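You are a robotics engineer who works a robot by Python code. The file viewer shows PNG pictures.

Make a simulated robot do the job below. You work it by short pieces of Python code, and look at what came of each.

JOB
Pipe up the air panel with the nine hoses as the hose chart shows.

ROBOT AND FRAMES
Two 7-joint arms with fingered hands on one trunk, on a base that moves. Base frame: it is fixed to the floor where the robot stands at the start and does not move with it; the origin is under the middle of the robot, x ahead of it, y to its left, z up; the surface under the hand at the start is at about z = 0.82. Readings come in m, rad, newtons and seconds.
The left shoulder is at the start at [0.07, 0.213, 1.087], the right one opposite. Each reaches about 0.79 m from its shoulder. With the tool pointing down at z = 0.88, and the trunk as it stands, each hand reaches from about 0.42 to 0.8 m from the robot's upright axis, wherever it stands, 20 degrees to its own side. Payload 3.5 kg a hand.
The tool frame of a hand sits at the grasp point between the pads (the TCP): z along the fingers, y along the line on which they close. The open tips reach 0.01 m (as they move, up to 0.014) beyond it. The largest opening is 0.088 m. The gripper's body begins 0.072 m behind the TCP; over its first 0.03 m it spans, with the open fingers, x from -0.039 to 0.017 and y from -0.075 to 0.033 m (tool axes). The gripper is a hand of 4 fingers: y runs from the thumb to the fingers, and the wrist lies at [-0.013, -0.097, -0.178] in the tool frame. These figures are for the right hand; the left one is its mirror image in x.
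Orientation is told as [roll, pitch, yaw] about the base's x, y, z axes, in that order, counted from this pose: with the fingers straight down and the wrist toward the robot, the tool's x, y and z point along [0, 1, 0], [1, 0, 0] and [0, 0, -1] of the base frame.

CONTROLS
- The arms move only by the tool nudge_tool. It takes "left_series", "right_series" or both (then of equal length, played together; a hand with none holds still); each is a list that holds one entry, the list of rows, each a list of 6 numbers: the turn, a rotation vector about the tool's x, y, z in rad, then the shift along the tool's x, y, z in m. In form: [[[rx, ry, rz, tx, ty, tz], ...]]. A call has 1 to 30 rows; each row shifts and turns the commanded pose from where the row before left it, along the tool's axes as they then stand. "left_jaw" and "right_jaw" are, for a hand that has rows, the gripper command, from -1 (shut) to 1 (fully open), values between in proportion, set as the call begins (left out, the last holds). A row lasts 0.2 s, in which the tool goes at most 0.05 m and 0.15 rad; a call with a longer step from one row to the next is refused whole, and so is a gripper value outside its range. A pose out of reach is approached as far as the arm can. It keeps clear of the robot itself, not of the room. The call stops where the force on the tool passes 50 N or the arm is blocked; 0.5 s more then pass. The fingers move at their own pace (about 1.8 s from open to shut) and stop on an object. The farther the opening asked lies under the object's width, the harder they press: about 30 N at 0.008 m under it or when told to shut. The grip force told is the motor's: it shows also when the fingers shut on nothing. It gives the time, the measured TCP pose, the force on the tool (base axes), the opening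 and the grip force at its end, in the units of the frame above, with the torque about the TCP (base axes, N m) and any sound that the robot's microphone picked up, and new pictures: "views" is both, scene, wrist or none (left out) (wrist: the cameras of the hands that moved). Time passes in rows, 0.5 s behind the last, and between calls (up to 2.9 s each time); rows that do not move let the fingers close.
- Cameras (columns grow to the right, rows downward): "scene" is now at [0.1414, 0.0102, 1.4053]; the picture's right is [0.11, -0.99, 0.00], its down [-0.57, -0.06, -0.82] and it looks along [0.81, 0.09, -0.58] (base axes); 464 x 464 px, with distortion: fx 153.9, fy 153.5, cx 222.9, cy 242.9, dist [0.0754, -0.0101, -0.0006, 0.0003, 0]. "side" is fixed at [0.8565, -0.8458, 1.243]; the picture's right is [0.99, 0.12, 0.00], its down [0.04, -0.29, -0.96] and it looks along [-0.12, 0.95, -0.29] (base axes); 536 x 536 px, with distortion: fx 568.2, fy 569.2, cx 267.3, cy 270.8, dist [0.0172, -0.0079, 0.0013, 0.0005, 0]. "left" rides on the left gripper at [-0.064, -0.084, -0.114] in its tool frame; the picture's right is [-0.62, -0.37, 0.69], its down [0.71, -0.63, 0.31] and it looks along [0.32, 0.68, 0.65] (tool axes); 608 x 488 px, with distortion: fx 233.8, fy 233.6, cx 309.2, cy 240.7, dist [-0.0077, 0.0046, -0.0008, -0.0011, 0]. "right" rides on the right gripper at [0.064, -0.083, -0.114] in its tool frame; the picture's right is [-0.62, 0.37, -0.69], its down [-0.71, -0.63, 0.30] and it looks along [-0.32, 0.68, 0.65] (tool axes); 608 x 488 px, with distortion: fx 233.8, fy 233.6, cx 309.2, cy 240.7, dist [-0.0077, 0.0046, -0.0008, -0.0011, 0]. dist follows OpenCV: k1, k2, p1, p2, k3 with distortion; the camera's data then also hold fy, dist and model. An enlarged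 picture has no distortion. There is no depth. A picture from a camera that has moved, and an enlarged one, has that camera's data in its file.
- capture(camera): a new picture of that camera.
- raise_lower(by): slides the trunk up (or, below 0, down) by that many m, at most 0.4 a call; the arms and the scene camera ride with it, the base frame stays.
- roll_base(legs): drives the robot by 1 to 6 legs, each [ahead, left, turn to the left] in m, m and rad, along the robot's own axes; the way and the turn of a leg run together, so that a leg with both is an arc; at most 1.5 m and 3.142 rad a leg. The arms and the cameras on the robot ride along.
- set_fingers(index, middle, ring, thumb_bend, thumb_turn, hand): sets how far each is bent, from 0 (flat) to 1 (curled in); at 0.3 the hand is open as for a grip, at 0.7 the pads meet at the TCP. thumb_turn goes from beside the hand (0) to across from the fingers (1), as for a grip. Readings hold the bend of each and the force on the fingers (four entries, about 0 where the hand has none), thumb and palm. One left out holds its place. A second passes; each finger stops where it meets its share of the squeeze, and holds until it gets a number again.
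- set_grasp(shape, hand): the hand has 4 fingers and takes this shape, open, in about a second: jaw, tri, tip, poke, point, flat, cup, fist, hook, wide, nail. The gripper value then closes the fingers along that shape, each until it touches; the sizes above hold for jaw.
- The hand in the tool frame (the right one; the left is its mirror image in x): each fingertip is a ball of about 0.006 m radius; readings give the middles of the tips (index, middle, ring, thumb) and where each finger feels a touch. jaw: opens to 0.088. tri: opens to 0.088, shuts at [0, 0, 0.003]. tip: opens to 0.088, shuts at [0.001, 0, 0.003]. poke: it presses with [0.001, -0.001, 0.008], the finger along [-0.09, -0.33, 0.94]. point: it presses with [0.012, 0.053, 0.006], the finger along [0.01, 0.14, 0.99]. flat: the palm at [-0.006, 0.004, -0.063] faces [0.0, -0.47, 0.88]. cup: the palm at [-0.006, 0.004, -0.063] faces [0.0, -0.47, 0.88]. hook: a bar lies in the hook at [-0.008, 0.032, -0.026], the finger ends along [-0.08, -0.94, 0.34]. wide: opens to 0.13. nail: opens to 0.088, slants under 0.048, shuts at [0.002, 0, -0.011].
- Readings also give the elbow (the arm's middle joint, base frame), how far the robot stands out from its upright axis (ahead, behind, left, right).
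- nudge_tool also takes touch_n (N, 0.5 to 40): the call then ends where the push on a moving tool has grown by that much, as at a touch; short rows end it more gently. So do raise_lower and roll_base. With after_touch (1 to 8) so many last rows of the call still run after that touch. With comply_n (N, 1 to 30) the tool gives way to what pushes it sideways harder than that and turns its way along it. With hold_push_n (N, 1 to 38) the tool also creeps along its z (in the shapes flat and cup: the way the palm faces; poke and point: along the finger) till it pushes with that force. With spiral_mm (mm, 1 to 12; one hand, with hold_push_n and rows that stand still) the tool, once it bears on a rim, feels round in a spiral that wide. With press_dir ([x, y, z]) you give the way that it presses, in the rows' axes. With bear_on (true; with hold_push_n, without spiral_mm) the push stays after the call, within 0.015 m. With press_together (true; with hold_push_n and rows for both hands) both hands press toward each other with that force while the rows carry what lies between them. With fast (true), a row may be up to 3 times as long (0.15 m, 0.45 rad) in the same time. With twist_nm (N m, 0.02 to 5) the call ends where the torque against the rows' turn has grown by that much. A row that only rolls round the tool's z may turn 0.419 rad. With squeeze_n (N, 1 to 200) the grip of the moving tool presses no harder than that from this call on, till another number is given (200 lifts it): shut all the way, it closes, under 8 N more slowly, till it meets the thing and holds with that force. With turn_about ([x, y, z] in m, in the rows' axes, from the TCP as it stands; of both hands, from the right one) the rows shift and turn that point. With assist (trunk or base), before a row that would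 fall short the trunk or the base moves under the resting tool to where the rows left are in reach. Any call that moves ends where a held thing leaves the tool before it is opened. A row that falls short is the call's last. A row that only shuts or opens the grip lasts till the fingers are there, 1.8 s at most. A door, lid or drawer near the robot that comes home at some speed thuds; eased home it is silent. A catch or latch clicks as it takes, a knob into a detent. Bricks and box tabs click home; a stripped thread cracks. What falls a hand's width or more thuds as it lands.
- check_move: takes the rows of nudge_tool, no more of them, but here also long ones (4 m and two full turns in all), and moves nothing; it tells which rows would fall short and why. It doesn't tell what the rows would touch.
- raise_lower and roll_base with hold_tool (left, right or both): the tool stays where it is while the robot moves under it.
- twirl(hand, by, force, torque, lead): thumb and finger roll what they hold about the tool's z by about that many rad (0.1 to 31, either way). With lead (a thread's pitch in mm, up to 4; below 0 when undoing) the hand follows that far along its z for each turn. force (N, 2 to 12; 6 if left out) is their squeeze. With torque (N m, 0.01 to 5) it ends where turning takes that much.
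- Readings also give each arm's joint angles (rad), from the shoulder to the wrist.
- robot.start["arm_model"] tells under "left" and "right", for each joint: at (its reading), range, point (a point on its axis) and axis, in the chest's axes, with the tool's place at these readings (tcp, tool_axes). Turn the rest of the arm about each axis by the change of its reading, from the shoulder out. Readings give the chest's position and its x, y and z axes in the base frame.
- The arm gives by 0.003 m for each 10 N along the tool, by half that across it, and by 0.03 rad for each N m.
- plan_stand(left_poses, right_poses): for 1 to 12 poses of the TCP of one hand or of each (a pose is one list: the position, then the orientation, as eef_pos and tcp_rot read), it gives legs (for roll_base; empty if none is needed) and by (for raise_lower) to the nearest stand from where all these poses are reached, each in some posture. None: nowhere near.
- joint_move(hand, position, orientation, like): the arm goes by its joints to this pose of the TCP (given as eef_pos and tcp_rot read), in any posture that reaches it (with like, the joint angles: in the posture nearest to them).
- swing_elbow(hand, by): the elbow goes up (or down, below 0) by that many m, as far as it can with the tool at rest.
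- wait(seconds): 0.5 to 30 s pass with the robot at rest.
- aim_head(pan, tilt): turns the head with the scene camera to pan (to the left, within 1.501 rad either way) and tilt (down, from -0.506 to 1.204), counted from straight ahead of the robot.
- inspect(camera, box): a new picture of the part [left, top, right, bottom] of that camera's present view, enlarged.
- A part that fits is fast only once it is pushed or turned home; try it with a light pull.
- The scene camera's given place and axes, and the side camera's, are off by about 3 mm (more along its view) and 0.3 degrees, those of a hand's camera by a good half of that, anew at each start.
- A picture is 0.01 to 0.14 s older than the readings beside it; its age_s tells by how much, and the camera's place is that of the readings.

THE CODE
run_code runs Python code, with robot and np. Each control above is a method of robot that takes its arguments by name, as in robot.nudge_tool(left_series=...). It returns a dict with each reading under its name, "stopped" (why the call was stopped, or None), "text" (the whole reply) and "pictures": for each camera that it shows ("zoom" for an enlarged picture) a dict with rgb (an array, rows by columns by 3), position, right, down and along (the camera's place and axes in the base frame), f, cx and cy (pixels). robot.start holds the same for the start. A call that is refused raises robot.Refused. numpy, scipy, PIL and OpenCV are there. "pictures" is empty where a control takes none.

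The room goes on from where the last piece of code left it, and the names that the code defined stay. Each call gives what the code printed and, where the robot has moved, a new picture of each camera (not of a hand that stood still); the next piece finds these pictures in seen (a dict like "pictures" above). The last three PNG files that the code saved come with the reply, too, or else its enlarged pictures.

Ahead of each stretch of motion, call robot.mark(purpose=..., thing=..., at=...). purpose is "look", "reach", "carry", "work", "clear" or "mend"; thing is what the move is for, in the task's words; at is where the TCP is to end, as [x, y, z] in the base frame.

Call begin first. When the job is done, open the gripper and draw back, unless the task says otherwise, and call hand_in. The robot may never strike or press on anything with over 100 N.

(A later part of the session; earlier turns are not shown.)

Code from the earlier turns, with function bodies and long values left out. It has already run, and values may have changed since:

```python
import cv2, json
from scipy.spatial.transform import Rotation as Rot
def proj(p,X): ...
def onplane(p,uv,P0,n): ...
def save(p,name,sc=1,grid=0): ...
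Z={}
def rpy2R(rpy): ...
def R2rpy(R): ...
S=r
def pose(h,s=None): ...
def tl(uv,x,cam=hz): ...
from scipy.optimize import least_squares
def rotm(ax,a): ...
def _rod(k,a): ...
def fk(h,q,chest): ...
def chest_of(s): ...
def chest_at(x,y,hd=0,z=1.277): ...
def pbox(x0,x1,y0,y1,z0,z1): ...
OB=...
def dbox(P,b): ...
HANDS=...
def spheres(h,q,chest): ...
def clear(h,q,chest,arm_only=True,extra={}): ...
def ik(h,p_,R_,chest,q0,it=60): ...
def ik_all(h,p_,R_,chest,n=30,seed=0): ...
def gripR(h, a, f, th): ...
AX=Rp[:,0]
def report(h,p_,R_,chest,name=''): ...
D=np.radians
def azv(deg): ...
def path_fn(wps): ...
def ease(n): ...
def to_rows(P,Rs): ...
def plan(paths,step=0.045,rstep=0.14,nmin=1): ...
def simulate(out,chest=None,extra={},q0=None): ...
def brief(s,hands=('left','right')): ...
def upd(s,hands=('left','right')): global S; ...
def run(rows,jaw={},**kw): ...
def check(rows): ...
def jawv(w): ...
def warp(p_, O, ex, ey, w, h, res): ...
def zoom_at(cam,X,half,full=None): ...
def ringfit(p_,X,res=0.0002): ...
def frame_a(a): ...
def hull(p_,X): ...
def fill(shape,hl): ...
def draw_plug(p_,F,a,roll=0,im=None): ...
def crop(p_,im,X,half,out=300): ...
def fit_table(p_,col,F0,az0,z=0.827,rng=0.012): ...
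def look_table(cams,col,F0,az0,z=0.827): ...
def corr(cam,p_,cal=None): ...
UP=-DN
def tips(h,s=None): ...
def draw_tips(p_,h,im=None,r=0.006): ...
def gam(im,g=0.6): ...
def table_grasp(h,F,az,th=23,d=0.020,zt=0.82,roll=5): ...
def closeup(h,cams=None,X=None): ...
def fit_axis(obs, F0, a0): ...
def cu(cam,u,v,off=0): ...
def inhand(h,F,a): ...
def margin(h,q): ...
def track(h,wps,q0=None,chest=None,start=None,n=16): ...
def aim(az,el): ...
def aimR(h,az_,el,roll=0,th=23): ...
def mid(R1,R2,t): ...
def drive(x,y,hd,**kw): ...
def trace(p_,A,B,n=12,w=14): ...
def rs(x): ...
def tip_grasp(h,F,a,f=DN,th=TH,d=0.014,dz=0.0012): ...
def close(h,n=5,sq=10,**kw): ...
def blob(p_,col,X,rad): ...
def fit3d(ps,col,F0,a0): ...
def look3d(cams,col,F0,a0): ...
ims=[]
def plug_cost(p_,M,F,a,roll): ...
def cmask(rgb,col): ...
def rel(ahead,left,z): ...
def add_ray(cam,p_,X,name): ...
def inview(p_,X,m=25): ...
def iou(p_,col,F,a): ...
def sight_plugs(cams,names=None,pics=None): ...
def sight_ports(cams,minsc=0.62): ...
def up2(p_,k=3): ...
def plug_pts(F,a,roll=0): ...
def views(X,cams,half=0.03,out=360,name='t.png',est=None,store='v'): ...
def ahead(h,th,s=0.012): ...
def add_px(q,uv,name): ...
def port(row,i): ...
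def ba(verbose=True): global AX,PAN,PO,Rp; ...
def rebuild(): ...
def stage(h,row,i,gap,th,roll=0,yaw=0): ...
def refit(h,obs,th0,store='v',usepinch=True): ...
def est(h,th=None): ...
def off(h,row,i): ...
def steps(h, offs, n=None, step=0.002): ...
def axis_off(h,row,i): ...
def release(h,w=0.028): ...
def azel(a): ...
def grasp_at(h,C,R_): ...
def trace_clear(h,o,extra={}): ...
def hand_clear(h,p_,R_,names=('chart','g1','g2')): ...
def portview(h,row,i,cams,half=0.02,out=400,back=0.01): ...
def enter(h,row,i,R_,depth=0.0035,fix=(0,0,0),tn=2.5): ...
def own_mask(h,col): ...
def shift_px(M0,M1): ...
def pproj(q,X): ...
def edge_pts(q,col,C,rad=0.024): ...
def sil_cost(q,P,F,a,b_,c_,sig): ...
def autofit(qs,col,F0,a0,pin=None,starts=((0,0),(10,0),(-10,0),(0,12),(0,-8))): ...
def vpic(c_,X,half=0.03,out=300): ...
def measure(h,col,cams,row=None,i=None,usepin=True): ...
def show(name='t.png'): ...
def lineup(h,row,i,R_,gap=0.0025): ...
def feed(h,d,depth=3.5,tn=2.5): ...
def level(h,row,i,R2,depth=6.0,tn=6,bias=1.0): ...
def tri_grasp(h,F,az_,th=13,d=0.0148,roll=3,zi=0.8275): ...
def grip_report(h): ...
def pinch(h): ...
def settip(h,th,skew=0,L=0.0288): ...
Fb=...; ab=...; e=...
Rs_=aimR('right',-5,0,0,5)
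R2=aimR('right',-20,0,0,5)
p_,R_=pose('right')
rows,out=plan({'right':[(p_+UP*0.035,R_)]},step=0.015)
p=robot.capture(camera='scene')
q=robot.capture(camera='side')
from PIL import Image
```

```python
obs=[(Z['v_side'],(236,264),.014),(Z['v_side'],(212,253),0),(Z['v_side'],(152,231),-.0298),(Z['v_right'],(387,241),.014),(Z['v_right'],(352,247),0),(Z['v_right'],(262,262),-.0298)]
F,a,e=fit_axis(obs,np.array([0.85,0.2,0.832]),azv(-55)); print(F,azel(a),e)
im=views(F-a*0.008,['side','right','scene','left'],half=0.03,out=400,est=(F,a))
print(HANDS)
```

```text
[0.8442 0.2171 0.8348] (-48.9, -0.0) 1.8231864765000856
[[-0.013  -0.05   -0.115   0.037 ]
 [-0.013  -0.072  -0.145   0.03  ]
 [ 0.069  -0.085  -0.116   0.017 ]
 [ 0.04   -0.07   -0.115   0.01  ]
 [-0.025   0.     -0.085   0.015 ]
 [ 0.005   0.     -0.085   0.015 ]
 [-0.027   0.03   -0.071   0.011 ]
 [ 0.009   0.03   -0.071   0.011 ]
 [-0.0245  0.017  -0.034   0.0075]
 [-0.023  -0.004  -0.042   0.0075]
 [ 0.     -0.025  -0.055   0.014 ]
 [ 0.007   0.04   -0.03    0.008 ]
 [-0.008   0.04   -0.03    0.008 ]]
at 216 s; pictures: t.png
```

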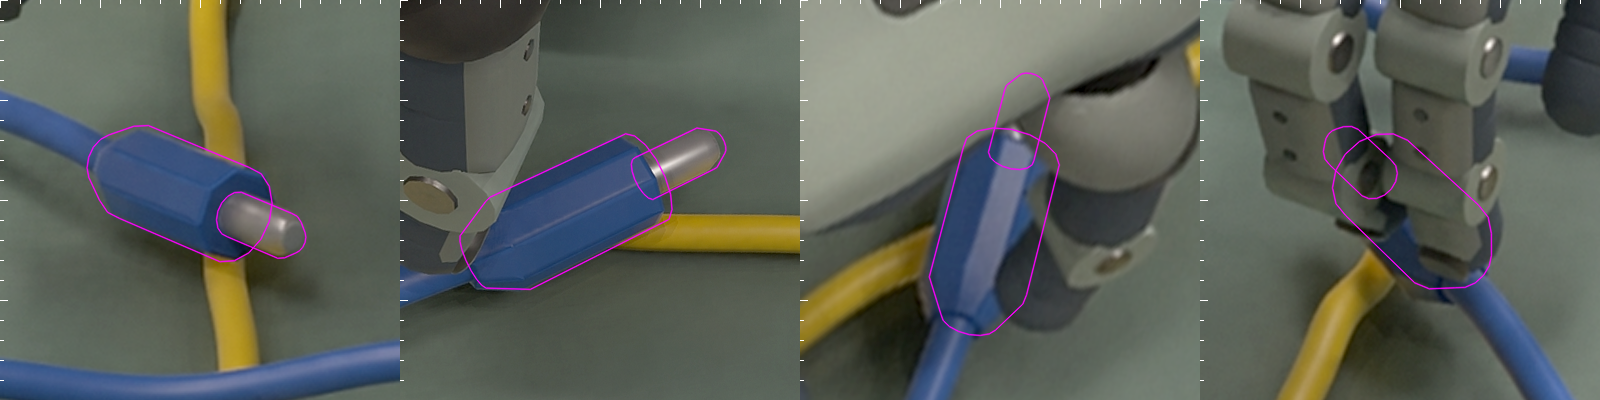

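```python
qs=[vpic(c_,F-a*0.008) for c_ in ('side','right')]
F2,a2,sc=autofit(qs,'b',F,a,starts=((0,0),)); print(F2,azel(a2),sc)
print({k:(np.round(v[0],3) if False else v) for k,v in OB.items()})
Fm=(F+F2)/2; am=(a+a2)/2; am/=np.linalg.norm(am)
for th in (8,12):
  for roll in (0,8,15,22):
    R_=aimR('right',azel(am)[0],azel(am)[1],roll,th); p_,R_=grasp_at('right',Fm-am*0.0148,R_)
    q,e=ik('right',p_,R_,chest_of(S),np.array(S['right_joint angles']))
    print(th,roll,'%.4f'%e,clear('right',q,chest_of(S),False),clear('right',q,chest_of(S),True),q.round(2))
save(np.hstack([draw_plug(q,F2,a2,im=gam(q['rgb'],0.7)) for q in qs]),'t.png')
```

```text
[0.8431 0.2178 0.8357] (-55.3, 4.2) -128.77005596567227
{'low': (array([0.8843, 0.4626, 0.8835]), array([[ 0.9995, -0.0303,  0.    ],
       [ 0.0303,  0.9995,  0.    ],
       [ 0.    ,  0.    ,  1.    ]]), array([0.017 , 0.24  , 0.0285])), 'up': (array([0.8843, 0.4626, 1.0435]), array([[ 0.9995, -0.0303,  0.    ],
       [ 0.0303,  0.9995,  0.    ],
       [ 0.    ,  0.    ,  1.    ]]), array([0.017 , 0.24  , 0.0315])), 'sol': (array([0.8878, 0.4628, 0.9315]), array([[ 0.9995, -0.0303,  0.    ],
       [ 0.0303,  0.9995,  0.    ],
       [ 0.    ,  0.    ,  1.    ]]), array([0.0135, 0.22  , 0.0215])), 'plate': (array([0.9053, 0.4633, 0.971 ]), array([[ 0.9995, -0.0303,  0.    ],
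       [ 0.0303,  0.9995,  0.    ],
       [ 0.    ,  0.    ,  1.    ]]), array([0.004, 0.261, 0.151])), 'foot': (array([0.9662, 0.4662, 0.823 ]), array([[ 0.9996, -0.029 ,  0.    ],
       [ 0.029 ,  0.9996,  0.    ],
       [ 0.    ,  0.    ,  1.    ]]), array([0.055, 0.261, 0.003])), 'chart': (array([0.589 , 0.417 , 0.9535]), array([[ 0.4901, -0.029 , -0.8712],
       [ 0.0142,  0.9996, -0.0253],
       [ 0.8716,  0.    ,  0.4903]]), array([0.1509, 0.216 , 0.003 ])), 'g1': (array([0.6594, 0.29  , 0.9233]), array([[-0.2686,  0.    , -0.9633],
       [ 0.    ,  1.    ,  0.    ],
       [ 0.9633,  0.    , -0.2686]]), array([0.108, 0.002, 0.01 ])), 'g2': (array([0.6514, 0.549 , 0.9233]), array([[-0.2686,  0.    , -0.9633],
       [ 0.    ,  1.    ,  0.    ],
       [ 0.9633,  0.    , -0.2686]]), array([0.108, 0.002, 0.01 ])), 'table': (array([0.79, 0.24, 0.79]), array([[ 0.9996, -0.029 ,  0.    ],
       [ 0.029 ,  0.9996,  0.    ],
       [ 0.    ,  0.    ,  1.    ]]), array([0.305, 0.585, 0.03 ])), 'wall': (array([1.224, 0.   , 1.   ]), array([[ 0.9997, -0.0255,  0.    ],
       [ 0.0255,  0.9997,  0.    ],
       [ 0.    ,  0.    ,  1.    ]]), array([0.1, 2. , 1. ]))}
8 0 0.0001 (-0.0034, 'low', 23) (0.019, 'chart', 13) [ 1.61  0.76  0.57  1.55 -0.03  0.18 -1.55]
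8 8 0.0001 (0.0025, 'low', 29) (0.0318, 'chart', 13) [ 1.53  0.84  0.6   1.55 -0.22  0.18 -1.65]
8 15 0.0000 (0.0066, 'low', 29) (0.0436, 'chart', 14) [ 1.44  0.89  0.63  1.53 -0.4   0.16 -1.73]
8 22 0.0000 (0.0111, 'low', 29) (0.0535, 'chart', 14) [ 1.32  0.91  0.68  1.48 -0.57  0.11 -1.78]
12 0 0.0000 (-0.0003, 'low', 29) (0.0104, 'chart', 13) [ 1.61  0.75  0.56  1.59 -0.04  0.28 -1.58]
12 8 0.0000 (0.0039, 'low', 29) (0.024, 'chart', 14) [ 1.53  0.83  0.58  1.59 -0.24  0.28 -1.7 ]
12 15 0.0000 (0.008, 'low', 29) (0.0353, 'chart', 14) [ 1.44  0.88  0.62  1.57 -0.43  0.25 -1.79]
12 22 0.0000 (0.0125, 'low', 29) (0.0451, 'chart', 14) [ 1.32  0.9   0.66  1.52 -0.61  0.2  -1.84]
at 216 s; pictures: t.png
```

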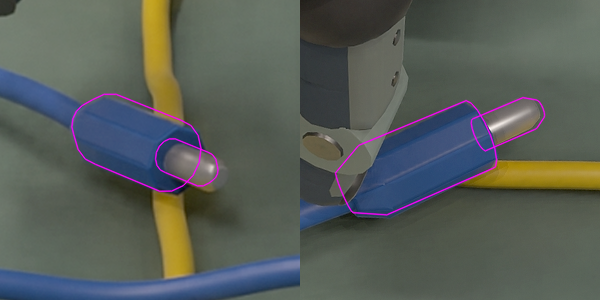

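```python
im=views(F-a*0.008,['side','right'],half=0.024,out=700,name=None)
save(gam(im,0.85),'t.png')
```

```text
at 216 s; pictures: t.png
```

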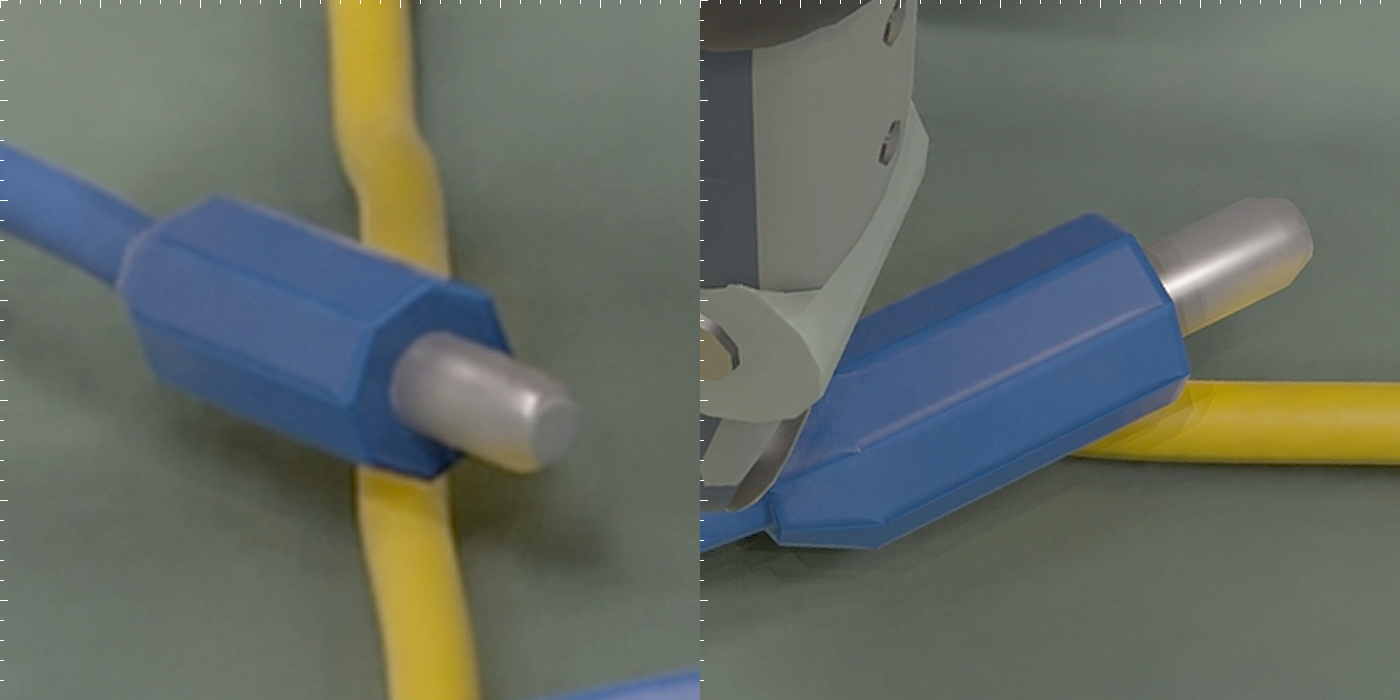

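```python
RV=0.007/np.cos(np.pi/8)
def octv(F,a,ro,s,rv=RV):
    a,b_,c_=frame_a(a); t=D(ro)+(np.arange(8)+0.5)*np.pi/4
    return F+a*s+rv*(np.cos(t)[:,None]*c_+np.sin(t)[:,None]*b_)
def fit_oct(vobs,aobs,F0,a0):
    a0,b0,c0=frame_a(a0); best=None
    def un(x): a=a0+x[3]*b0+x[4]*c0; return F0+x[:3]/1000,a/np.linalg.norm(a),x[5]
    def res(x):
        F,a,ro=un(x); r_=[]
        for q,uv,s in vobs:
            k=np.linalg.norm(F-q['position'])/q['f']*1000; d=(proj(q,octv(F,a,ro,s,x[6]/1000))-uv)*k; r_+=list(d[np.argmin((d**2).sum(1))])
        for q,uv,s in aobs:
            k=np.linalg.norm(F-q['position'])/q['f']*1000; r_+=list(((proj(q,(F+a*s)[None])-uv)*k)[0])
        return np.array(r_)
    for ro in (-15,0,15):
        r_=least_squares(res,[0,0,0,0,0,ro,RV*1000])
        if best is None or r_.cost<best.cost: best=r_
    print('rms %.2f rv %.2f'%(np.sqrt(np.mean(best.fun**2)),best.x[6])); return un(best.x)
qs_,qr_=Z['v_side'],Z['v_right']
vobs=[(qs_,uv,0) for uv in [(370,325),(445,282),(490,288),(350,400),(360,460),(435,478)]]+[(qs_,uv,-0.0235) for uv in [(218,197),(162,240),(143,315),(160,378)]]+[(qr_,uv,0) for uv in [(395,213),(430,235),(472,303),(488,375)]]+[(qr_,uv,-0.0235) for uv in [(158,450),(182,522),(175,547)]]
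F3,a3,ro=fit_oct(vobs,[(qs_,(557,428),0.014)],F,a); print(F3,azel(a3),ro)
ims=[]
for q in (qs_,qr_):
    im=gam(q['rgb'],0.6)
    for s in (0,-0.0235): cv2.polylines(im,[(proj(q,octv(F3,a3,ro,s))*16).astype(np.int32)],True,(255,0,255),1,cv2.LINE_AA,4)
    ims.append(im)
save(np.hstack(ims),'t.png')
```

```text
Traceback (most recent call last):
  File "code115", line 21, in <module>
    F3,a3,ro=fit_oct(vobs,[(qs_,(557,428),0.014)],F,a); print(F3,azel(a3),ro)
             ~~~~~~~^^^^^^^^^^^^^^^^^^^^^^^^^^^^^^^^^^
  File "code115", line 16, in fit_oct
    r_=least_squares(res,[0,0,0,0,0,ro,RV*1000])
  File "code115", line 13, in res
    k=np.linalg.norm(F-q['position'])/q['f']*1000; r_+=list(((proj(q,(F+a*s)[None])-uv)*k)[0])
                                                       ~~~~^^^^^^^^^^^^^^^^^^^^^^^^^^^^^^^^^^^
TypeError: 'numpy.float64' object is not iterable
at 216 s; pictures: none, as the robot has not moved
```

```python
def fit_oct(vobs,aobs,F0,a0):
    a0,b0,c0=frame_a(a0); best=None
    def un(x): a=a0+x[3]*b0+x[4]*c0; return F0+x[:3]/1000,a/np.linalg.norm(a),x[5]
    def res(x):
        F,a,ro=un(x); r_=[]
        for q,uv,s in vobs:
            k=np.linalg.norm(F-q['position'])/q['f']*1000; d=(proj(q,octv(F,a,ro,s,x[6]/1000))-uv)*k; r_+=list(d[np.argmin((d**2).sum(1))])
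        for q,uv,s in aobs:
            k=np.linalg.norm(F-q['position'])/q['f']*1000; r_+=list((np.ravel(proj(q,F+a*s))-uv)*k)
        return np.array(r_)
    for ro in (-15,0,15):
        r_=least_squares(res,[0,0,0,0,0,ro,RV*1000])
        if best is None or r_.cost<best.cost: best=r_
    print('rms %.2f rv %.2f'%(np.sqrt(np.mean(best.fun**2)),best.x[6])); return un(best.x)
F3,a3,ro=fit_oct(vobs,[(qs_,(557,428),0.014)],F,a); print(F3,azel(a3),ro)
ims=[]
for q in (qs_,qr_):
    im=gam(q['rgb'],0.6)
    for s in (0,-0.0235): cv2.polylines(im,[(proj(q,octv(F3,a3,ro,s))*16).astype(np.int32)],True,(255,0,255),1,cv2.LINE_AA,4)
    ims.append(im)
save(np.hstack(ims),'t.png')
```

```text
rms 0.35 rv 7.19
[0.8444 0.2182 0.8345] (-51.0, 2.2) 23.889757367442115
at 216 s; pictures: t.png
```

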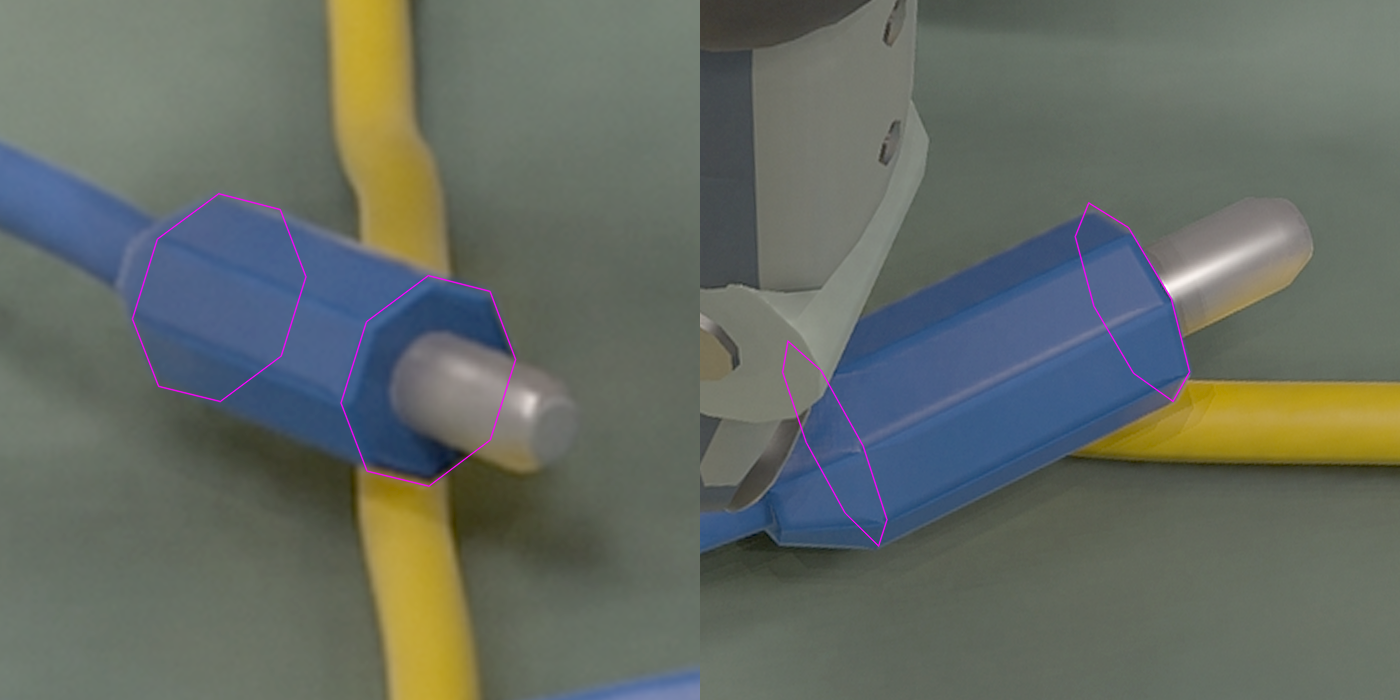

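```python
Fg,ag=F3.copy(),a3.copy()
R_=aimR('right',-51,2,17,8); pg,Rg=grasp_at('right',Fg-ag*0.0140+np.array([0,0,-0.0003]),R_)
rows,out=plan({'right':[(pg-Rg[:,2]*0.008+UP*0.014,Rg),(pg,Rg)]},step=0.012,rstep=0.12)
simulate(out); trace_clear('right',out['right'])
robot.mark(purpose='reach',thing='blue hose, free end',at=pg.tolist())
run(rows,{'right':jawv(0.025)},touch_n=6)
print((pose('right')[0]-pg)*1000, tips('right').round(4))
im=views(Fg-ag*0.012,['side','right','left'],half=0.03,out=500,est=(Fg,ag),name=None)
for k,c_ in enumerate(['side','right','left']):
    im[:,k*500:(k+1)*500]=draw_tips(Z['v_'+c_],'right',im=im[:,k*500:(k+1)*500].copy())
save(im,'t.png')
```

```text
sim right n 10 err 0.0001 clear (0.0071, 'low', 29) limit margin 0.93 q [ 1.41  0.89  0.63  1.5  -0.46  0.12 -1.74]
 arm-arm 0.333
right 23so23 24so23 24so23 23lo25 22lo29 19lo29 16lo29 13lo29 10lo29 8lo29 7lo29
t 219.4 stopped None base [0.307, 0.5028, -0.007] chest z 1.2704
  right [0.8345, 0.2289, 0.837] [-10.4 -17.1  39.7] F [-0.8, 0.0, -0.3] w 0.0258 g 0.1 ff [0.0, 0.0, 0.1, 0.0, 0.0, 0.0] q [1.415, 0.883, 0.604, 1.503, -0.482, 0.126, -1.744] clr (0.0501, 'chart', 14)
  > right joints allow a turn about the tool's z of: [3.316, -3.142]
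[-0.1059 -0.0673  0.5586] [[0.845  0.2456 0.8373]
 [0.8528 0.235  0.8405]
 [0.8273 0.2069 0.883 ]
 [0.8202 0.2167 0.8301]]
at 219 s; pictures: scene, right, side, t.png
```

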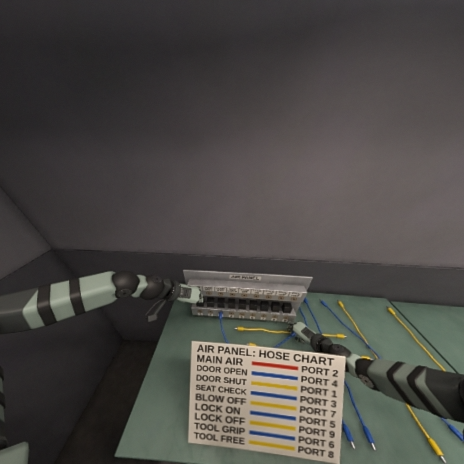

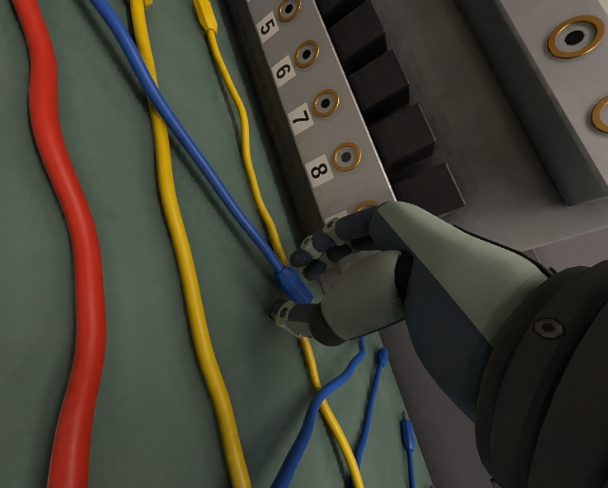

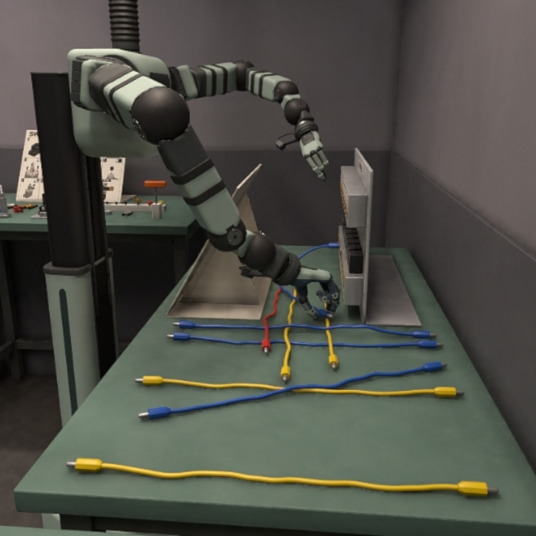

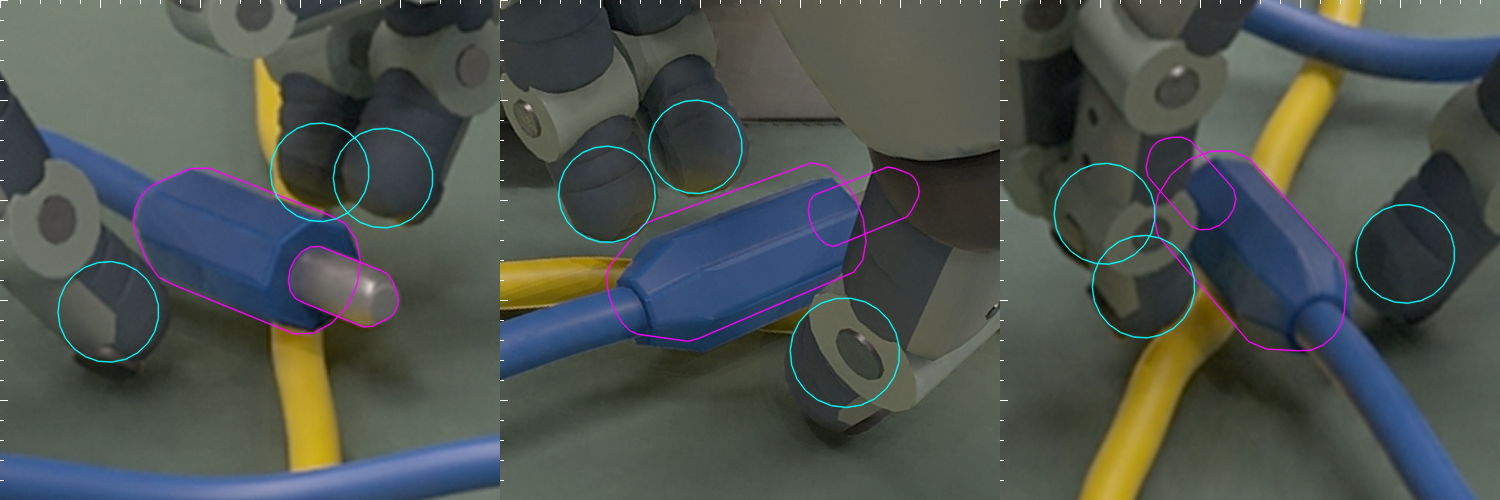

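```python
run(steps('right',[(-1.0,-0.5,-1.5)]),touch_n=5)
close('right',n=5,sq=7); grip_report('right')
def tipview(h,X,cams,e=None,half=0.03,out=500):
    im=views(X,cams,half=half,out=out,est=e,name=None)
    for k,c_ in enumerate(cams):
        im[:,k*out:(k+1)*out]=draw_tips(Z['v_'+c_],h,im=im[:,k*out:(k+1)*out].copy())
    save(im,'t.png')
tipview('right',Fg-ag*0.012,['side','right','left'])
```

```text
t 219.9 stopped None base [0.307, 0.5028, -0.007] chest z 1.2705
  right [0.8339, 0.2286, 0.8366] [-10.4 -17.2  39.7] F [0.2, -0.3, 2.5] w 0.026 g 0.0 ff [0.0, 0.0, 0.0, 0.0, 1.8, 0.1] q [1.412, 0.883, 0.604, 1.501, -0.487, 0.126, -1.745] clr (0.0502, 'chart', 14)
  > right_touch: [-, -, -, [0.0029, -0.0222, 0.0101]]
  > right joints allow a turn about the tool's z of: [3.316, -3.142]
t 221.8 stopped None base [0.307, 0.5028, -0.007] chest z 1.2704
  right [0.8327, 0.2303, 0.8356] [-10.4 -17.2  39.7] F [-0.1, 0.4, 1.5] w 0.0054 g 6.8 ff [4.5, 3.6, 0.0, 0.1, 8.0, 0.1] q [1.408, 0.881, 0.604, 1.499, -0.487, 0.126, -1.744] clr (0.0499, 'chart', 14)
  > left_mean force: [-0.32, 0.04, -0.06]
  > right_mean force: [-0.21, 0.4, 1.99]
  > right_touch: [[0.0071, 0.0052, 0.0038], [-0.0078, 0.0061, 0.0034], -, [-0.0004, -0.0084, 0.0023]]
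  > right joints allow a turn about the tool's z of: [3.316, -3.142]
 tips [[7.0, 8.7, 3.7], [-8.1, 9.7, 3.1], [-0.6, -13.0, 3.2]] touch [[7.1, 5.2, 3.8], [-7.8, 6.1, 3.4], [-0.4, -8.4, 2.3]]
at 222 s; pictures: scene, right, side, t.png
```

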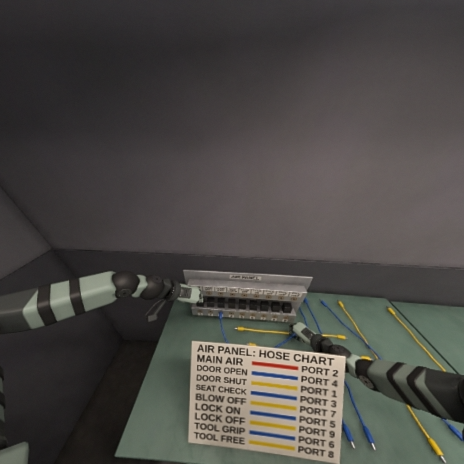

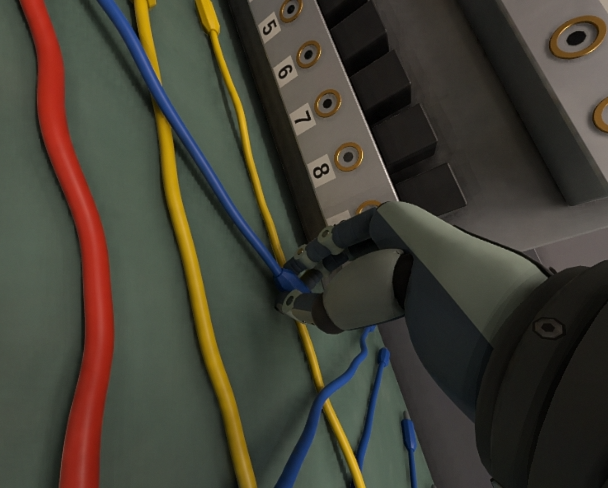

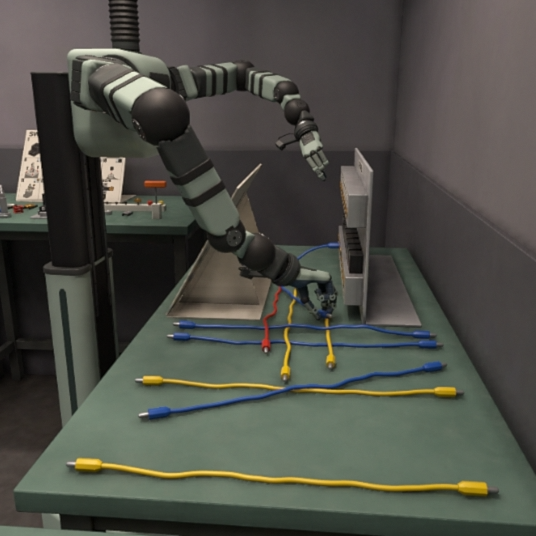

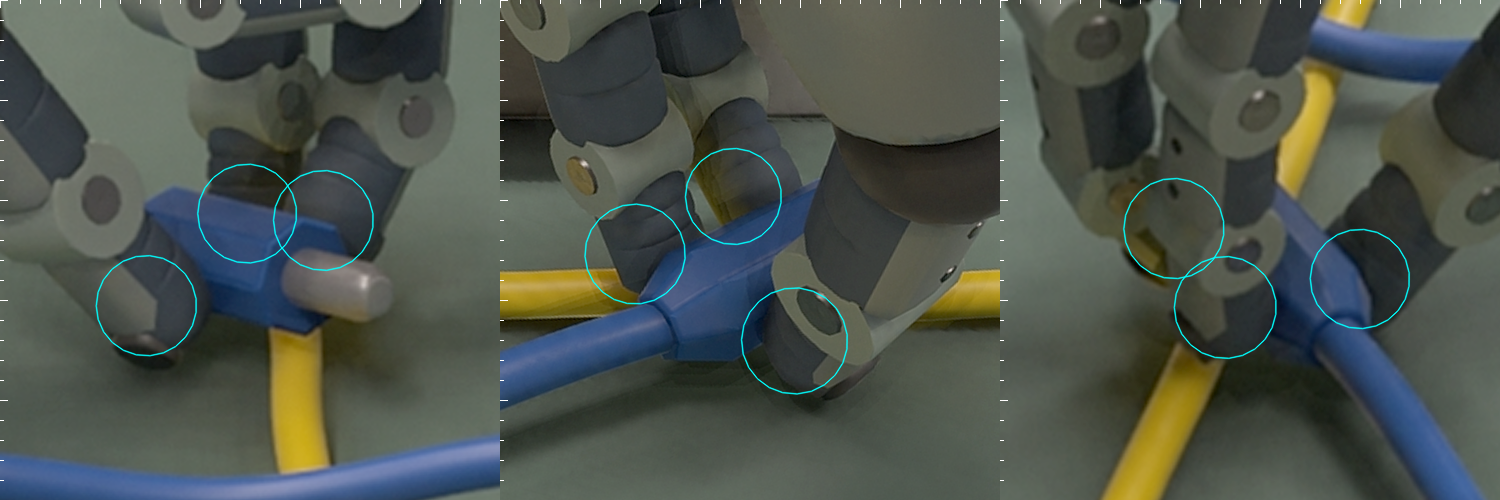

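```python
settip('right',8,skew=3,L=0.029)
p0,R0=pose('right')
ps,Rs_=stage('right','U',4,0.009,16,roll=12,yaw=-2)
wps=[(p0+np.array([-0.006,0.002,0.025]),R0),(np.array([0.795,0.36,0.965]),aimR('right',-18,0,15,12)),(ps-AX*0.018+np.array([0,-0.02,-0.003]),Rs_),(ps,Rs_)]
rows,out=plan({'right':wps},step=0.018,rstep=0.08)
simulate(out); trace_clear('right',out['right']); print(port('U',4),ps)
```

```text
sim right n 42 err 0.0002 clear (0.004, 'chart', 19) limit margin 0.53 q [ 1.96  0.38  0.73  1.69 -0.07 -0.19 -1.72]
 arm-arm 0.056
right 25ta19 26ta19 27ta19 29lo25 28lo25 27lo25 27lo25 26lo25 26lo25 25lo29 24lo29 22lo29 21lo29 20lo29 18lo29 17lo29 16lo29 15lo29 16lo29 19lo29 22lo29 27lo29 32ch16 24ch16 16ch16 9ch16 5ch16 7ch16 12ch16 10ch19 9ch19 7ch19 6ch19 5ch19 4ch19 5ch19 10ch19 16ch19 22ch19 28ch19 30up25 21up25 17up25
[0.8658 0.5121 1.0313] [0.8264 0.5123 1.0313]
at 222 s; pictures: none, as the robot has not moved
```

```python
wps=[(p0+np.array([-0.006,0.002,0.025]),R0),(np.array([0.812,0.33,0.975]),aimR('right',-18,0,14,8)),(ps-AX*0.007+np.array([0,-0.04,-0.002]),aimR('right',-2,0,12,14)),(ps,Rs_)]
rows,out=plan({'right':wps},step=0.018,rstep=0.08)
simulate(out); trace_clear('right',out['right'])
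```

```text
sim right n 41 err 0.0001 clear (0.0154, 'low', 29) limit margin 0.53 q [ 1.97  0.38  0.71  1.69 -0.08 -0.19 -1.71]
 arm-arm 0.056
right 25ta19 26ta19 27ta19 29lo25 28lo25 27lo25 27lo25 26lo25 26lo25 24lo29 23lo29 22lo29 20lo29 19lo29 18lo29 16lo29 15lo29 16lo29 18lo29 20lo29 25lo29 31so29 33up23 29up23 28up23 28ch19 24ch19 22ch19 21ch19 19ch19 18ch19 17ch19 19ch19 22ch19 26ch19 27up25 26up25 25up25 23up25 20up25 18up25 17up25
at 222 s; pictures: none, as the robot has not moved
```

```python
robot.mark(purpose='carry',thing='blue hose to SEAT CHECK',at=ps.tolist())
run(rows); grip_report('right')
portview('right','U',4,['side','right','left'],half=0.03,out=500,back=0.018)
```

```text
t 226.6 stopped None base [0.3067, 0.5028, -0.007] chest z 1.2702
  right [0.8398, 0.2378, 0.8847] [ 4.2  0.2 11.7] F [-29.6, -5.8, -8.4] w 0.0012 g 7.4 ff [3.9, 40.1, 0.1, 0.0, 14.1, 0.0] q [1.648, 0.871, 0.803, 1.639, 0.262, 0.257, -1.087] clr (0.0303, 'chart', 14)
  > right_touch: [[0.0083, 0.0006, 0.0032], [-0.0095, 0.033, -0.0272], -, [0.002, -0.016, 0.0029]]
  > right joints allow a turn about the tool's z of: [1.92, -1.745]
t 228.0 stopped stopped in row 5 (right hand): the force on the tool passed its limit at 52 N (the readings are from after the stop); the commanded pose is now the measured one base [0.3072, 0.5028, -0.007] chest z 1.2665
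  right [0.8614, 0.2422, 0.9155] [ 7.  -1.9 18.8] F [-18.2, -14.1, 7.6] w 0.0028 g 7.0 ff [22.7, 20.5, 0.1, 0.0, 10.8, 0.0] q [1.712, 0.883, 0.808, 1.581, 0.244, 0.063, -1.171] clr (0.0594, 'chart', 14)
  > right_touch: [[0.0073, 0.0249, -0.0339], [-0.0039, 0.0311, -0.0244], -, [-0.0009, -0.0136, 0.0025]]
  > right joints allow a turn about the tool's z of: [2.094, -1.571]
  > stops so far: 1, the hardest at 52 N
  > stopped in row 5 (right hand): the force on the tool passed its limit at 52 N (the readings are from after the stop); the commanded pose is now the measured one
 tips [[7.0, 1.8, 2.9], [-8.6, 4.1, 0.6], [-2.0, -18.9, 4.3]] touch [[7.3, 24.9, -33.9], [-3.9, 31.1, -24.4], [-0.9, -13.6, 2.5]]
at 229 s; hardest force stop 52 N; pictures: scene, right, left, side, t.png
```

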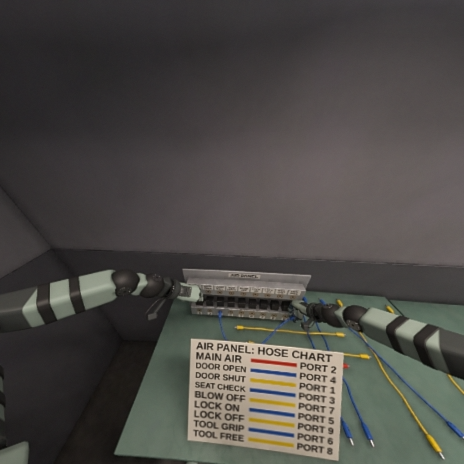

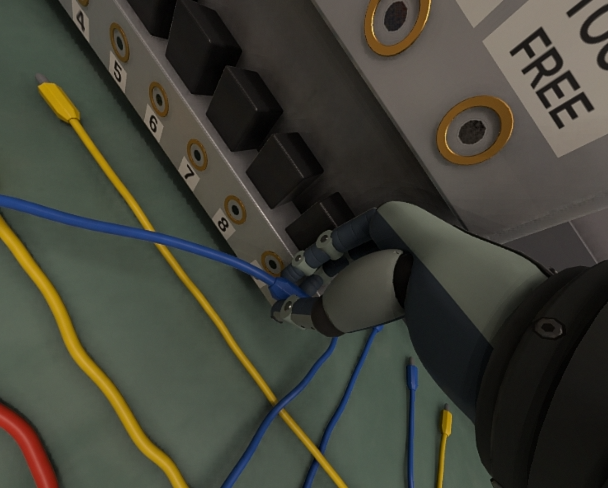

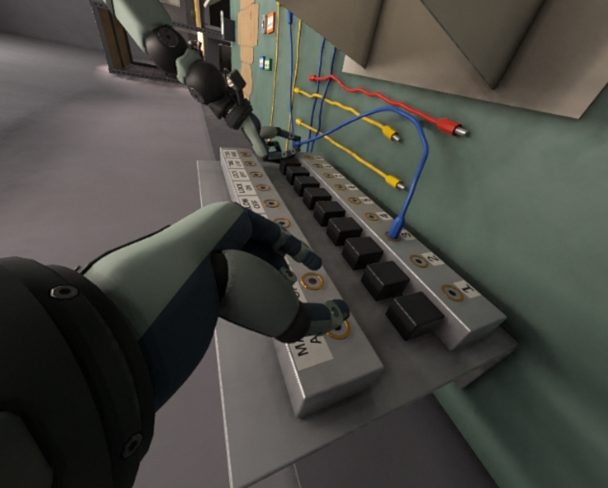

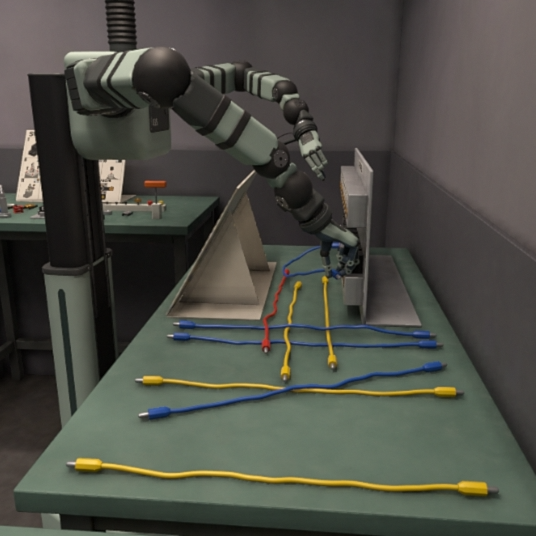

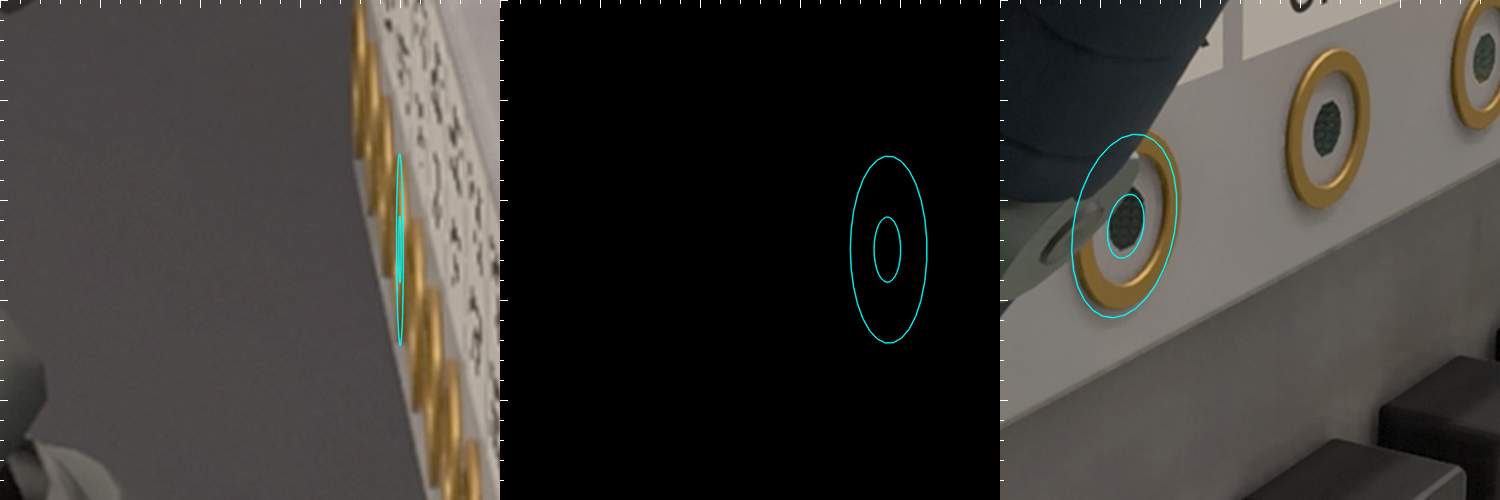

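```python
A=np.array(rows['right']); print(A.shape); print(A[:26].round(4))
print(S['text'])
P_,Rr=out['right']
for k in range(0,len(P_),4): print(k,P_[k].round(4),np.degrees(R2rpy(Rr[k])).round(1))
```

```text
(41, 6)
[[ 0.0076  0.0015  0.0143 -0.      0.     -0.    ]
 [ 0.0152  0.003   0.0287 -0.      0.     -0.0001]
 [ 0.0228  0.0045  0.043  -0.0001  0.0002 -0.0004]
 [ 0.0228  0.0045  0.043  -0.0001  0.0003 -0.0006]
 [ 0.0228  0.0045  0.043  -0.0001  0.0003 -0.0008]
 [ 0.0228  0.0045  0.043  -0.0002  0.0004 -0.001 ]
 [ 0.0228  0.0045  0.043  -0.0002  0.0005 -0.0013]
 [ 0.0228  0.0045  0.043  -0.0002  0.0005 -0.0015]
 [ 0.0228  0.0045  0.043  -0.0002  0.0006 -0.0017]
 [ 0.0228  0.0045  0.043  -0.0001  0.0006 -0.0018]
 [ 0.0228  0.0045  0.043  -0.0001  0.0006 -0.002 ]
 [ 0.0228  0.0045  0.043  -0.0001  0.0006 -0.0022]
 [ 0.0228  0.0045  0.043  -0.0001  0.0007 -0.0024]
 [ 0.0228  0.0045  0.043  -0.      0.0006 -0.0025]
 [ 0.0228  0.0045  0.043  -0.      0.0006 -0.0027]
 [ 0.0228  0.0045  0.043   0.      0.0006 -0.0028]
 [ 0.005   0.0127 -0.0184  0.0004  0.001  -0.0035]
 [-0.0028  0.0162 -0.046   0.0018  0.0027 -0.0057]
 [-0.0028  0.0162 -0.046   0.003   0.0045 -0.0075]
 [-0.0028  0.0162 -0.046   0.0039  0.0061 -0.0089]
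 [-0.0028  0.0162 -0.046   0.0046  0.0076 -0.0099]
 [-0.0028  0.0162 -0.046   0.0051  0.0089 -0.0105]
 [-0.0028  0.0162 -0.046   0.0053  0.0101 -0.0107]
 [-0.0028  0.0162 -0.046   0.0053  0.011  -0.0105]
 [-0.0028  0.0162 -0.046   0.0051  0.0117 -0.01  ]
 [-0.0028  0.0162 -0.046   0.0047  0.0121 -0.0091]]
time: 228.0
left_eef_pos: [0.8128, 0.6573, 1.0513]
left_tcp_rot: [0.528, -0.001, -1.575]
left_contact_force: [0.6, -0.3, -0.5]
left_wrist_torque: [0.02, -0.01, 0.01]
left_width: 0.0281
left_grip_force: 0.0
left_shape: tip
left_bend: [0.56, 0.93, 0.95, 0.57, 1.0]
left_finger forces: [0.1, 0.1, 0.1, 0.1, 0.0, 0.0]
left_fingertips: [[-0.0003, 0.0196, 0.0035], [0.0065, -0.0027, -0.0402], [0.0208, -0.006, -0.0469], [0.0009, -0.02, 0.0017]]
left_joint angles: [1.897, 1.025, 1.1, 1.995, 0.517, -0.079, -2.307]
left_elbow: [0.5519, 0.9494, 1.3072]
right_eef_pos: [0.8614, 0.2422, 0.9155]
right_tcp_rot: [0.122, -0.034, 0.328]
right_contact_force: [-18.2, -14.1, 7.6]
right_wrist_torque: [0.37, -0.74, -0.26]
right_width: 0.0028
right_grip_force: 7.0
right_shape: tri
right_bend: [0.71, 0.71, 1.0, 0.7, 1.0]
right_finger forces: [22.7, 20.5, 0.1, 0.0, 10.8, 0.0]
right_fingertips: [[0.007, 0.0018, 0.0029], [-0.0086, 0.0041, 0.0006], [-0.0208, -0.0029, -0.0541], [-0.002, -0.0189, 0.0043]]
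right_touch: [[0.0073, 0.0249, -0.0339], [-0.0039, 0.0311, -0.0244], -, [-0.0009, -0.0136, 0.0025]]
right_joint angles: [1.712, 0.883, 0.808, 1.581, 0.244, 0.063, -1.171]
right_elbow: [0.5741, 0.0726, 1.2759]
right joints allow a turn about the tool's z of: [2.094, -1.571]
trunk travel left (down, up): [-0.829, 0.011]
robot x, y, heading: [0.3072, 0.5028, -0.007]
stands out: [0.601, 0.265, 0.523, 0.505]
chest position: [0.3042, 0.5023, 1.2665]
chest axes: [[1.0, -0.0095, 0.0016], [0.0095, 1.0, 0.0012], [-0.0016, -0.0011, 1.0]]
head pan, tilt: [0.106, 0.613]
stops so far: 1, the hardest at 52 N
stopped in row 5 (right hand): the force on the tool passed its limit at 52 N (the readings are from after the stop); the commanded pose is now the measured one
0 [0.8327 0.2303 0.8356] [-10.4 -17.2  39.7]
4 [0.8324 0.2304 0.8367] [ -7.4 -14.5  31.5]
8 [0.8311 0.2307 0.8415] [ -4.1 -10.2  20.9]
12 [0.8292 0.2313 0.8494] [-1.6 -5.5 10.7]
16 [0.8269 0.2322 0.8597] [-0.1 -0.4  0.8]
20 [0.8222 0.2468 0.8864] [-0.3  1.2 10.3]
24 [0.8156 0.2837 0.9329] [-0.4  2.5 21.4]
28 [0.812  0.3284 0.9739] [-0.3  3.9 32.5]
32 [0.8135 0.3823 1.0035] [-2.6  2.8 38.8]
36 [0.8175 0.448  1.0258] [-5.1  2.  45. ]
40 [0.8253 0.5069 1.0313] [-7.3  0.6 48.4]
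at 229 s; pictures: none, as the robot has not moved
```

```python
R0=np.array([[0,1,0],[1,0,0],[0,0,-1.0]])
import types
def _gn(code):
    s=set(code.co_names)
    for c in code.co_consts:
        if isinstance(c,types.CodeType): s|=_gn(c)
    return s
used=set()
for k_,v_ in list(globals().items()):
    if isinstance(v_,types.FunctionType) and v_.__globals__ is globals(): used|={(n_,k_) for n_ in _gn(v_.__code__) if n_ in globals()}
dd={}
for n_,k_ in used:
    if not isinstance(globals()[n_],(types.FunctionType,types.ModuleType,type)): dd.setdefault(n_,[]).append(k_)
for n_ in sorted(dd): print(n_,type(globals()[n_]).__name__,dd[n_][:6])
for h_ in ('left','right'):
    pf,Rf=fk(h_,np.array(S[h_+'_joint angles']),chest_of(S))[:2]; pm,Rm=pose(h_); print(h_,(pf-pm).round(4),Rot.from_matrix(Rf.T@Rm).magnitude())
tipview('right',pose('right')[0],['side','right','left'],half=0.05)
```

```text
AX ndarray ['ba', 'lineup', 'level', 'enter', 'stage', 'sight_ports']
CAL dict ['corr', 'ba']
D ufunc ['drive', 'aimR', 'octv', 'azv', 'est', 'table_grasp']
DN ndarray ['aimR', 'ringfit', 'table_grasp']
FU dict ['vpic']
HANDS ndarray ['hand_clear', 'spheres']
KNOWN dict ['ba']
LM dict ['sight_plugs', 'ba']
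M ndarray ['f']
OB dict ['rebuild', 'clear', 'hand_clear']
PA dict ['settip', 'measure', 'est', 'refit', 'level']
PAN ndarray ['stage', 'port', 'ba']
PO ndarray ['pbox', 'ba']
R ndarray ['tl']
R0 ndarray ['rpy2R', 'R2rpy']
RAYS list ['add_ray', 'ba']
RV float64 ['fit_oct']
Rp ndarray ['level', 'enter', 'ringfit', 'axis_off', 'pbox', 'portview']
S dict ['grip_report', 'tips', 'drive', 'simulate', 'pinch', 'vpic']
SHOTS list ['show', 'measure']
TIP dict ['stage', 'settip', 'measure', 'enter', 'est', 'lineup']
UP ndarray ['views', 'portview', 'aim', 'vpic']
Z dict ['cu', 'portview', 'tipview', 'refit', 'vpic', 'closeup']
_AM dict ['simulate', 'ik', 'ik_all', 'margin', 'fk', 'report']
_CI ndarray ['sil_cost']
c_ str ['sil_cost', 'gripR']
ob list ['rs']
p dict ['tl']
r_ str ['to_rows', 'ik', 'fit_axis', 'path_fn', 'sight_plugs', 'ease']
robot Robot ['views', 'zoom', 'run', 'zoom_at', 'brief', 'sight_ports']
roll int ['sil_cost']
x ndarray ['fit_axis', 'ba', 'fit_table', 'fit3d', 'fit_oct', 'autofit']
zF float ['f']
zr dict ['f']
left [-0.0022  0.0003  0.0017] 0.0031647029271758722
right [-0.0026 -0.0006  0.002 ] 0.003841600879838485
at 233 s; pictures: t.png
```

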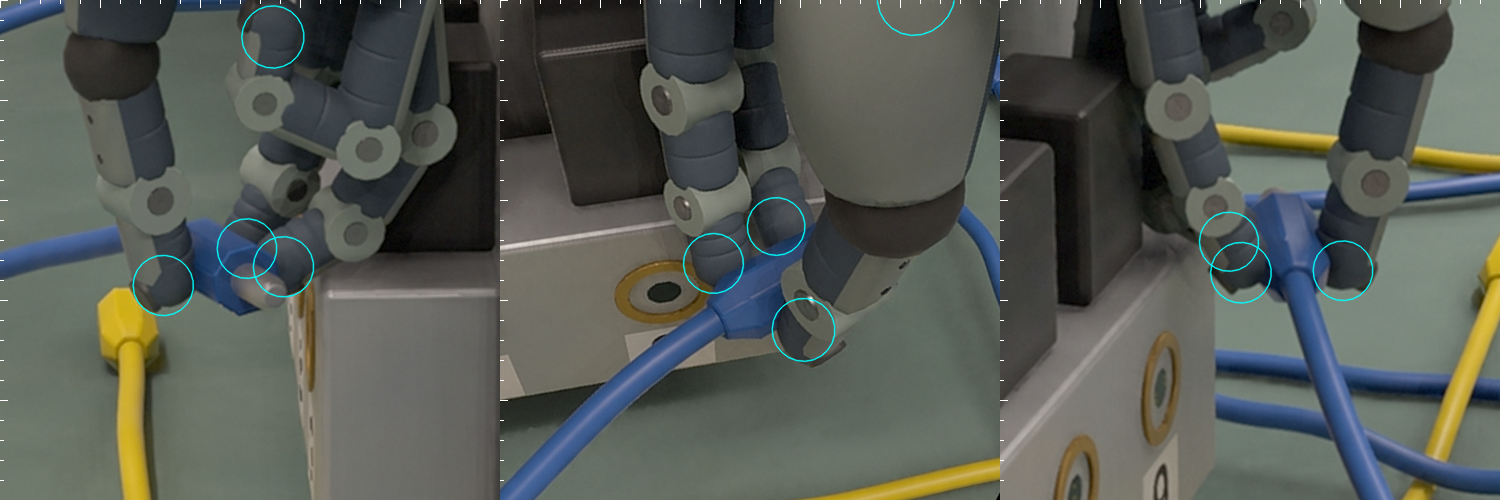

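```python
_CONST={k_:np.array(globals()[k_]).copy() for k_ in ('R0','AX','Rp','PAN','PO','UP','DN','HANDS')}
def guard():
    for k,v in _CONST.items(): assert np.array_equal(np.array(globals()[k]),v),k
    assert D is np.radians or D is np.deg2rad
    for h in ('left','right'):
        pf,Rf=fk(h,np.array(S[h+'_joint angles']),chest_of(S))[:2]; pm,Rm=pose(h)
        assert np.linalg.norm(pf-pm)<0.012 and Rot.from_matrix(Rf.T@Rm).magnitude()<0.04,h
def run(rows,jaw={},**kw):
    guard(); n=len(list(rows.values())[0]); i=0
    while i<n:
        m=min(30,n-i) if n-i<=30 else int(np.ceil((n-i)/np.ceil((n-i)/30)))
        a={h+'_series':[v[i:i+m]] for h,v in rows.items()}; a.update({h+'_jaw':v for h,v in jaw.items()})
        s=upd(robot.nudge_tool(**a,**kw),tuple(rows)); i+=m
        if s['stopped']: break
        if i<n and max(np.linalg.norm(s[h+'_contact_force']) for h in rows)>12: print('HALT: force between calls'); break
    return s
robot.mark(purpose='mend',thing='blue hose: back off the panel',at=(pose('right')[0]+[-0.03,-0.008,0.006]).tolist())
run(steps('right',[(-30,-7,6)],step=0.006)); grip_report('right')
tipview('right',pose('right')[0],['side','right','left'],half=0.03)
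```

```text
t 234.9 stopped None base [0.3067, 0.5025, -0.009] chest z 1.2658
  right [0.8369, 0.2395, 0.9224] [ 6.9 -1.  19.8] F [-0.7, 0.0, 0.0] w 0.0045 g 7.1 ff [4.1, 4.3, 0.0, 0.0, 8.6, 0.1] q [1.775, 0.953, 0.775, 1.705, 0.274, 0.098, -1.192] clr (0.0485, 'chart', 16)
  > right_touch: [[0.0082, 0.0014, 0.0019], [-0.0067, 0.0037, 0.0018], -, [-0.0013, -0.011, 0.003]]
  > right joints allow a turn about the tool's z of: [2.269, -2.269]
  > stops so far: 1, the hardest at 52 N
 tips [[7.7, 5.5, 3.2], [-7.0, 8.2, 1.4], [-0.8, -15.1, 2.8]] touch [[8.2, 1.4, 1.9], [-6.7, 3.7, 1.8], [-1.3, -11.0, 3.0]]
at 235 s; pictures: scene, right, side, t.png
```

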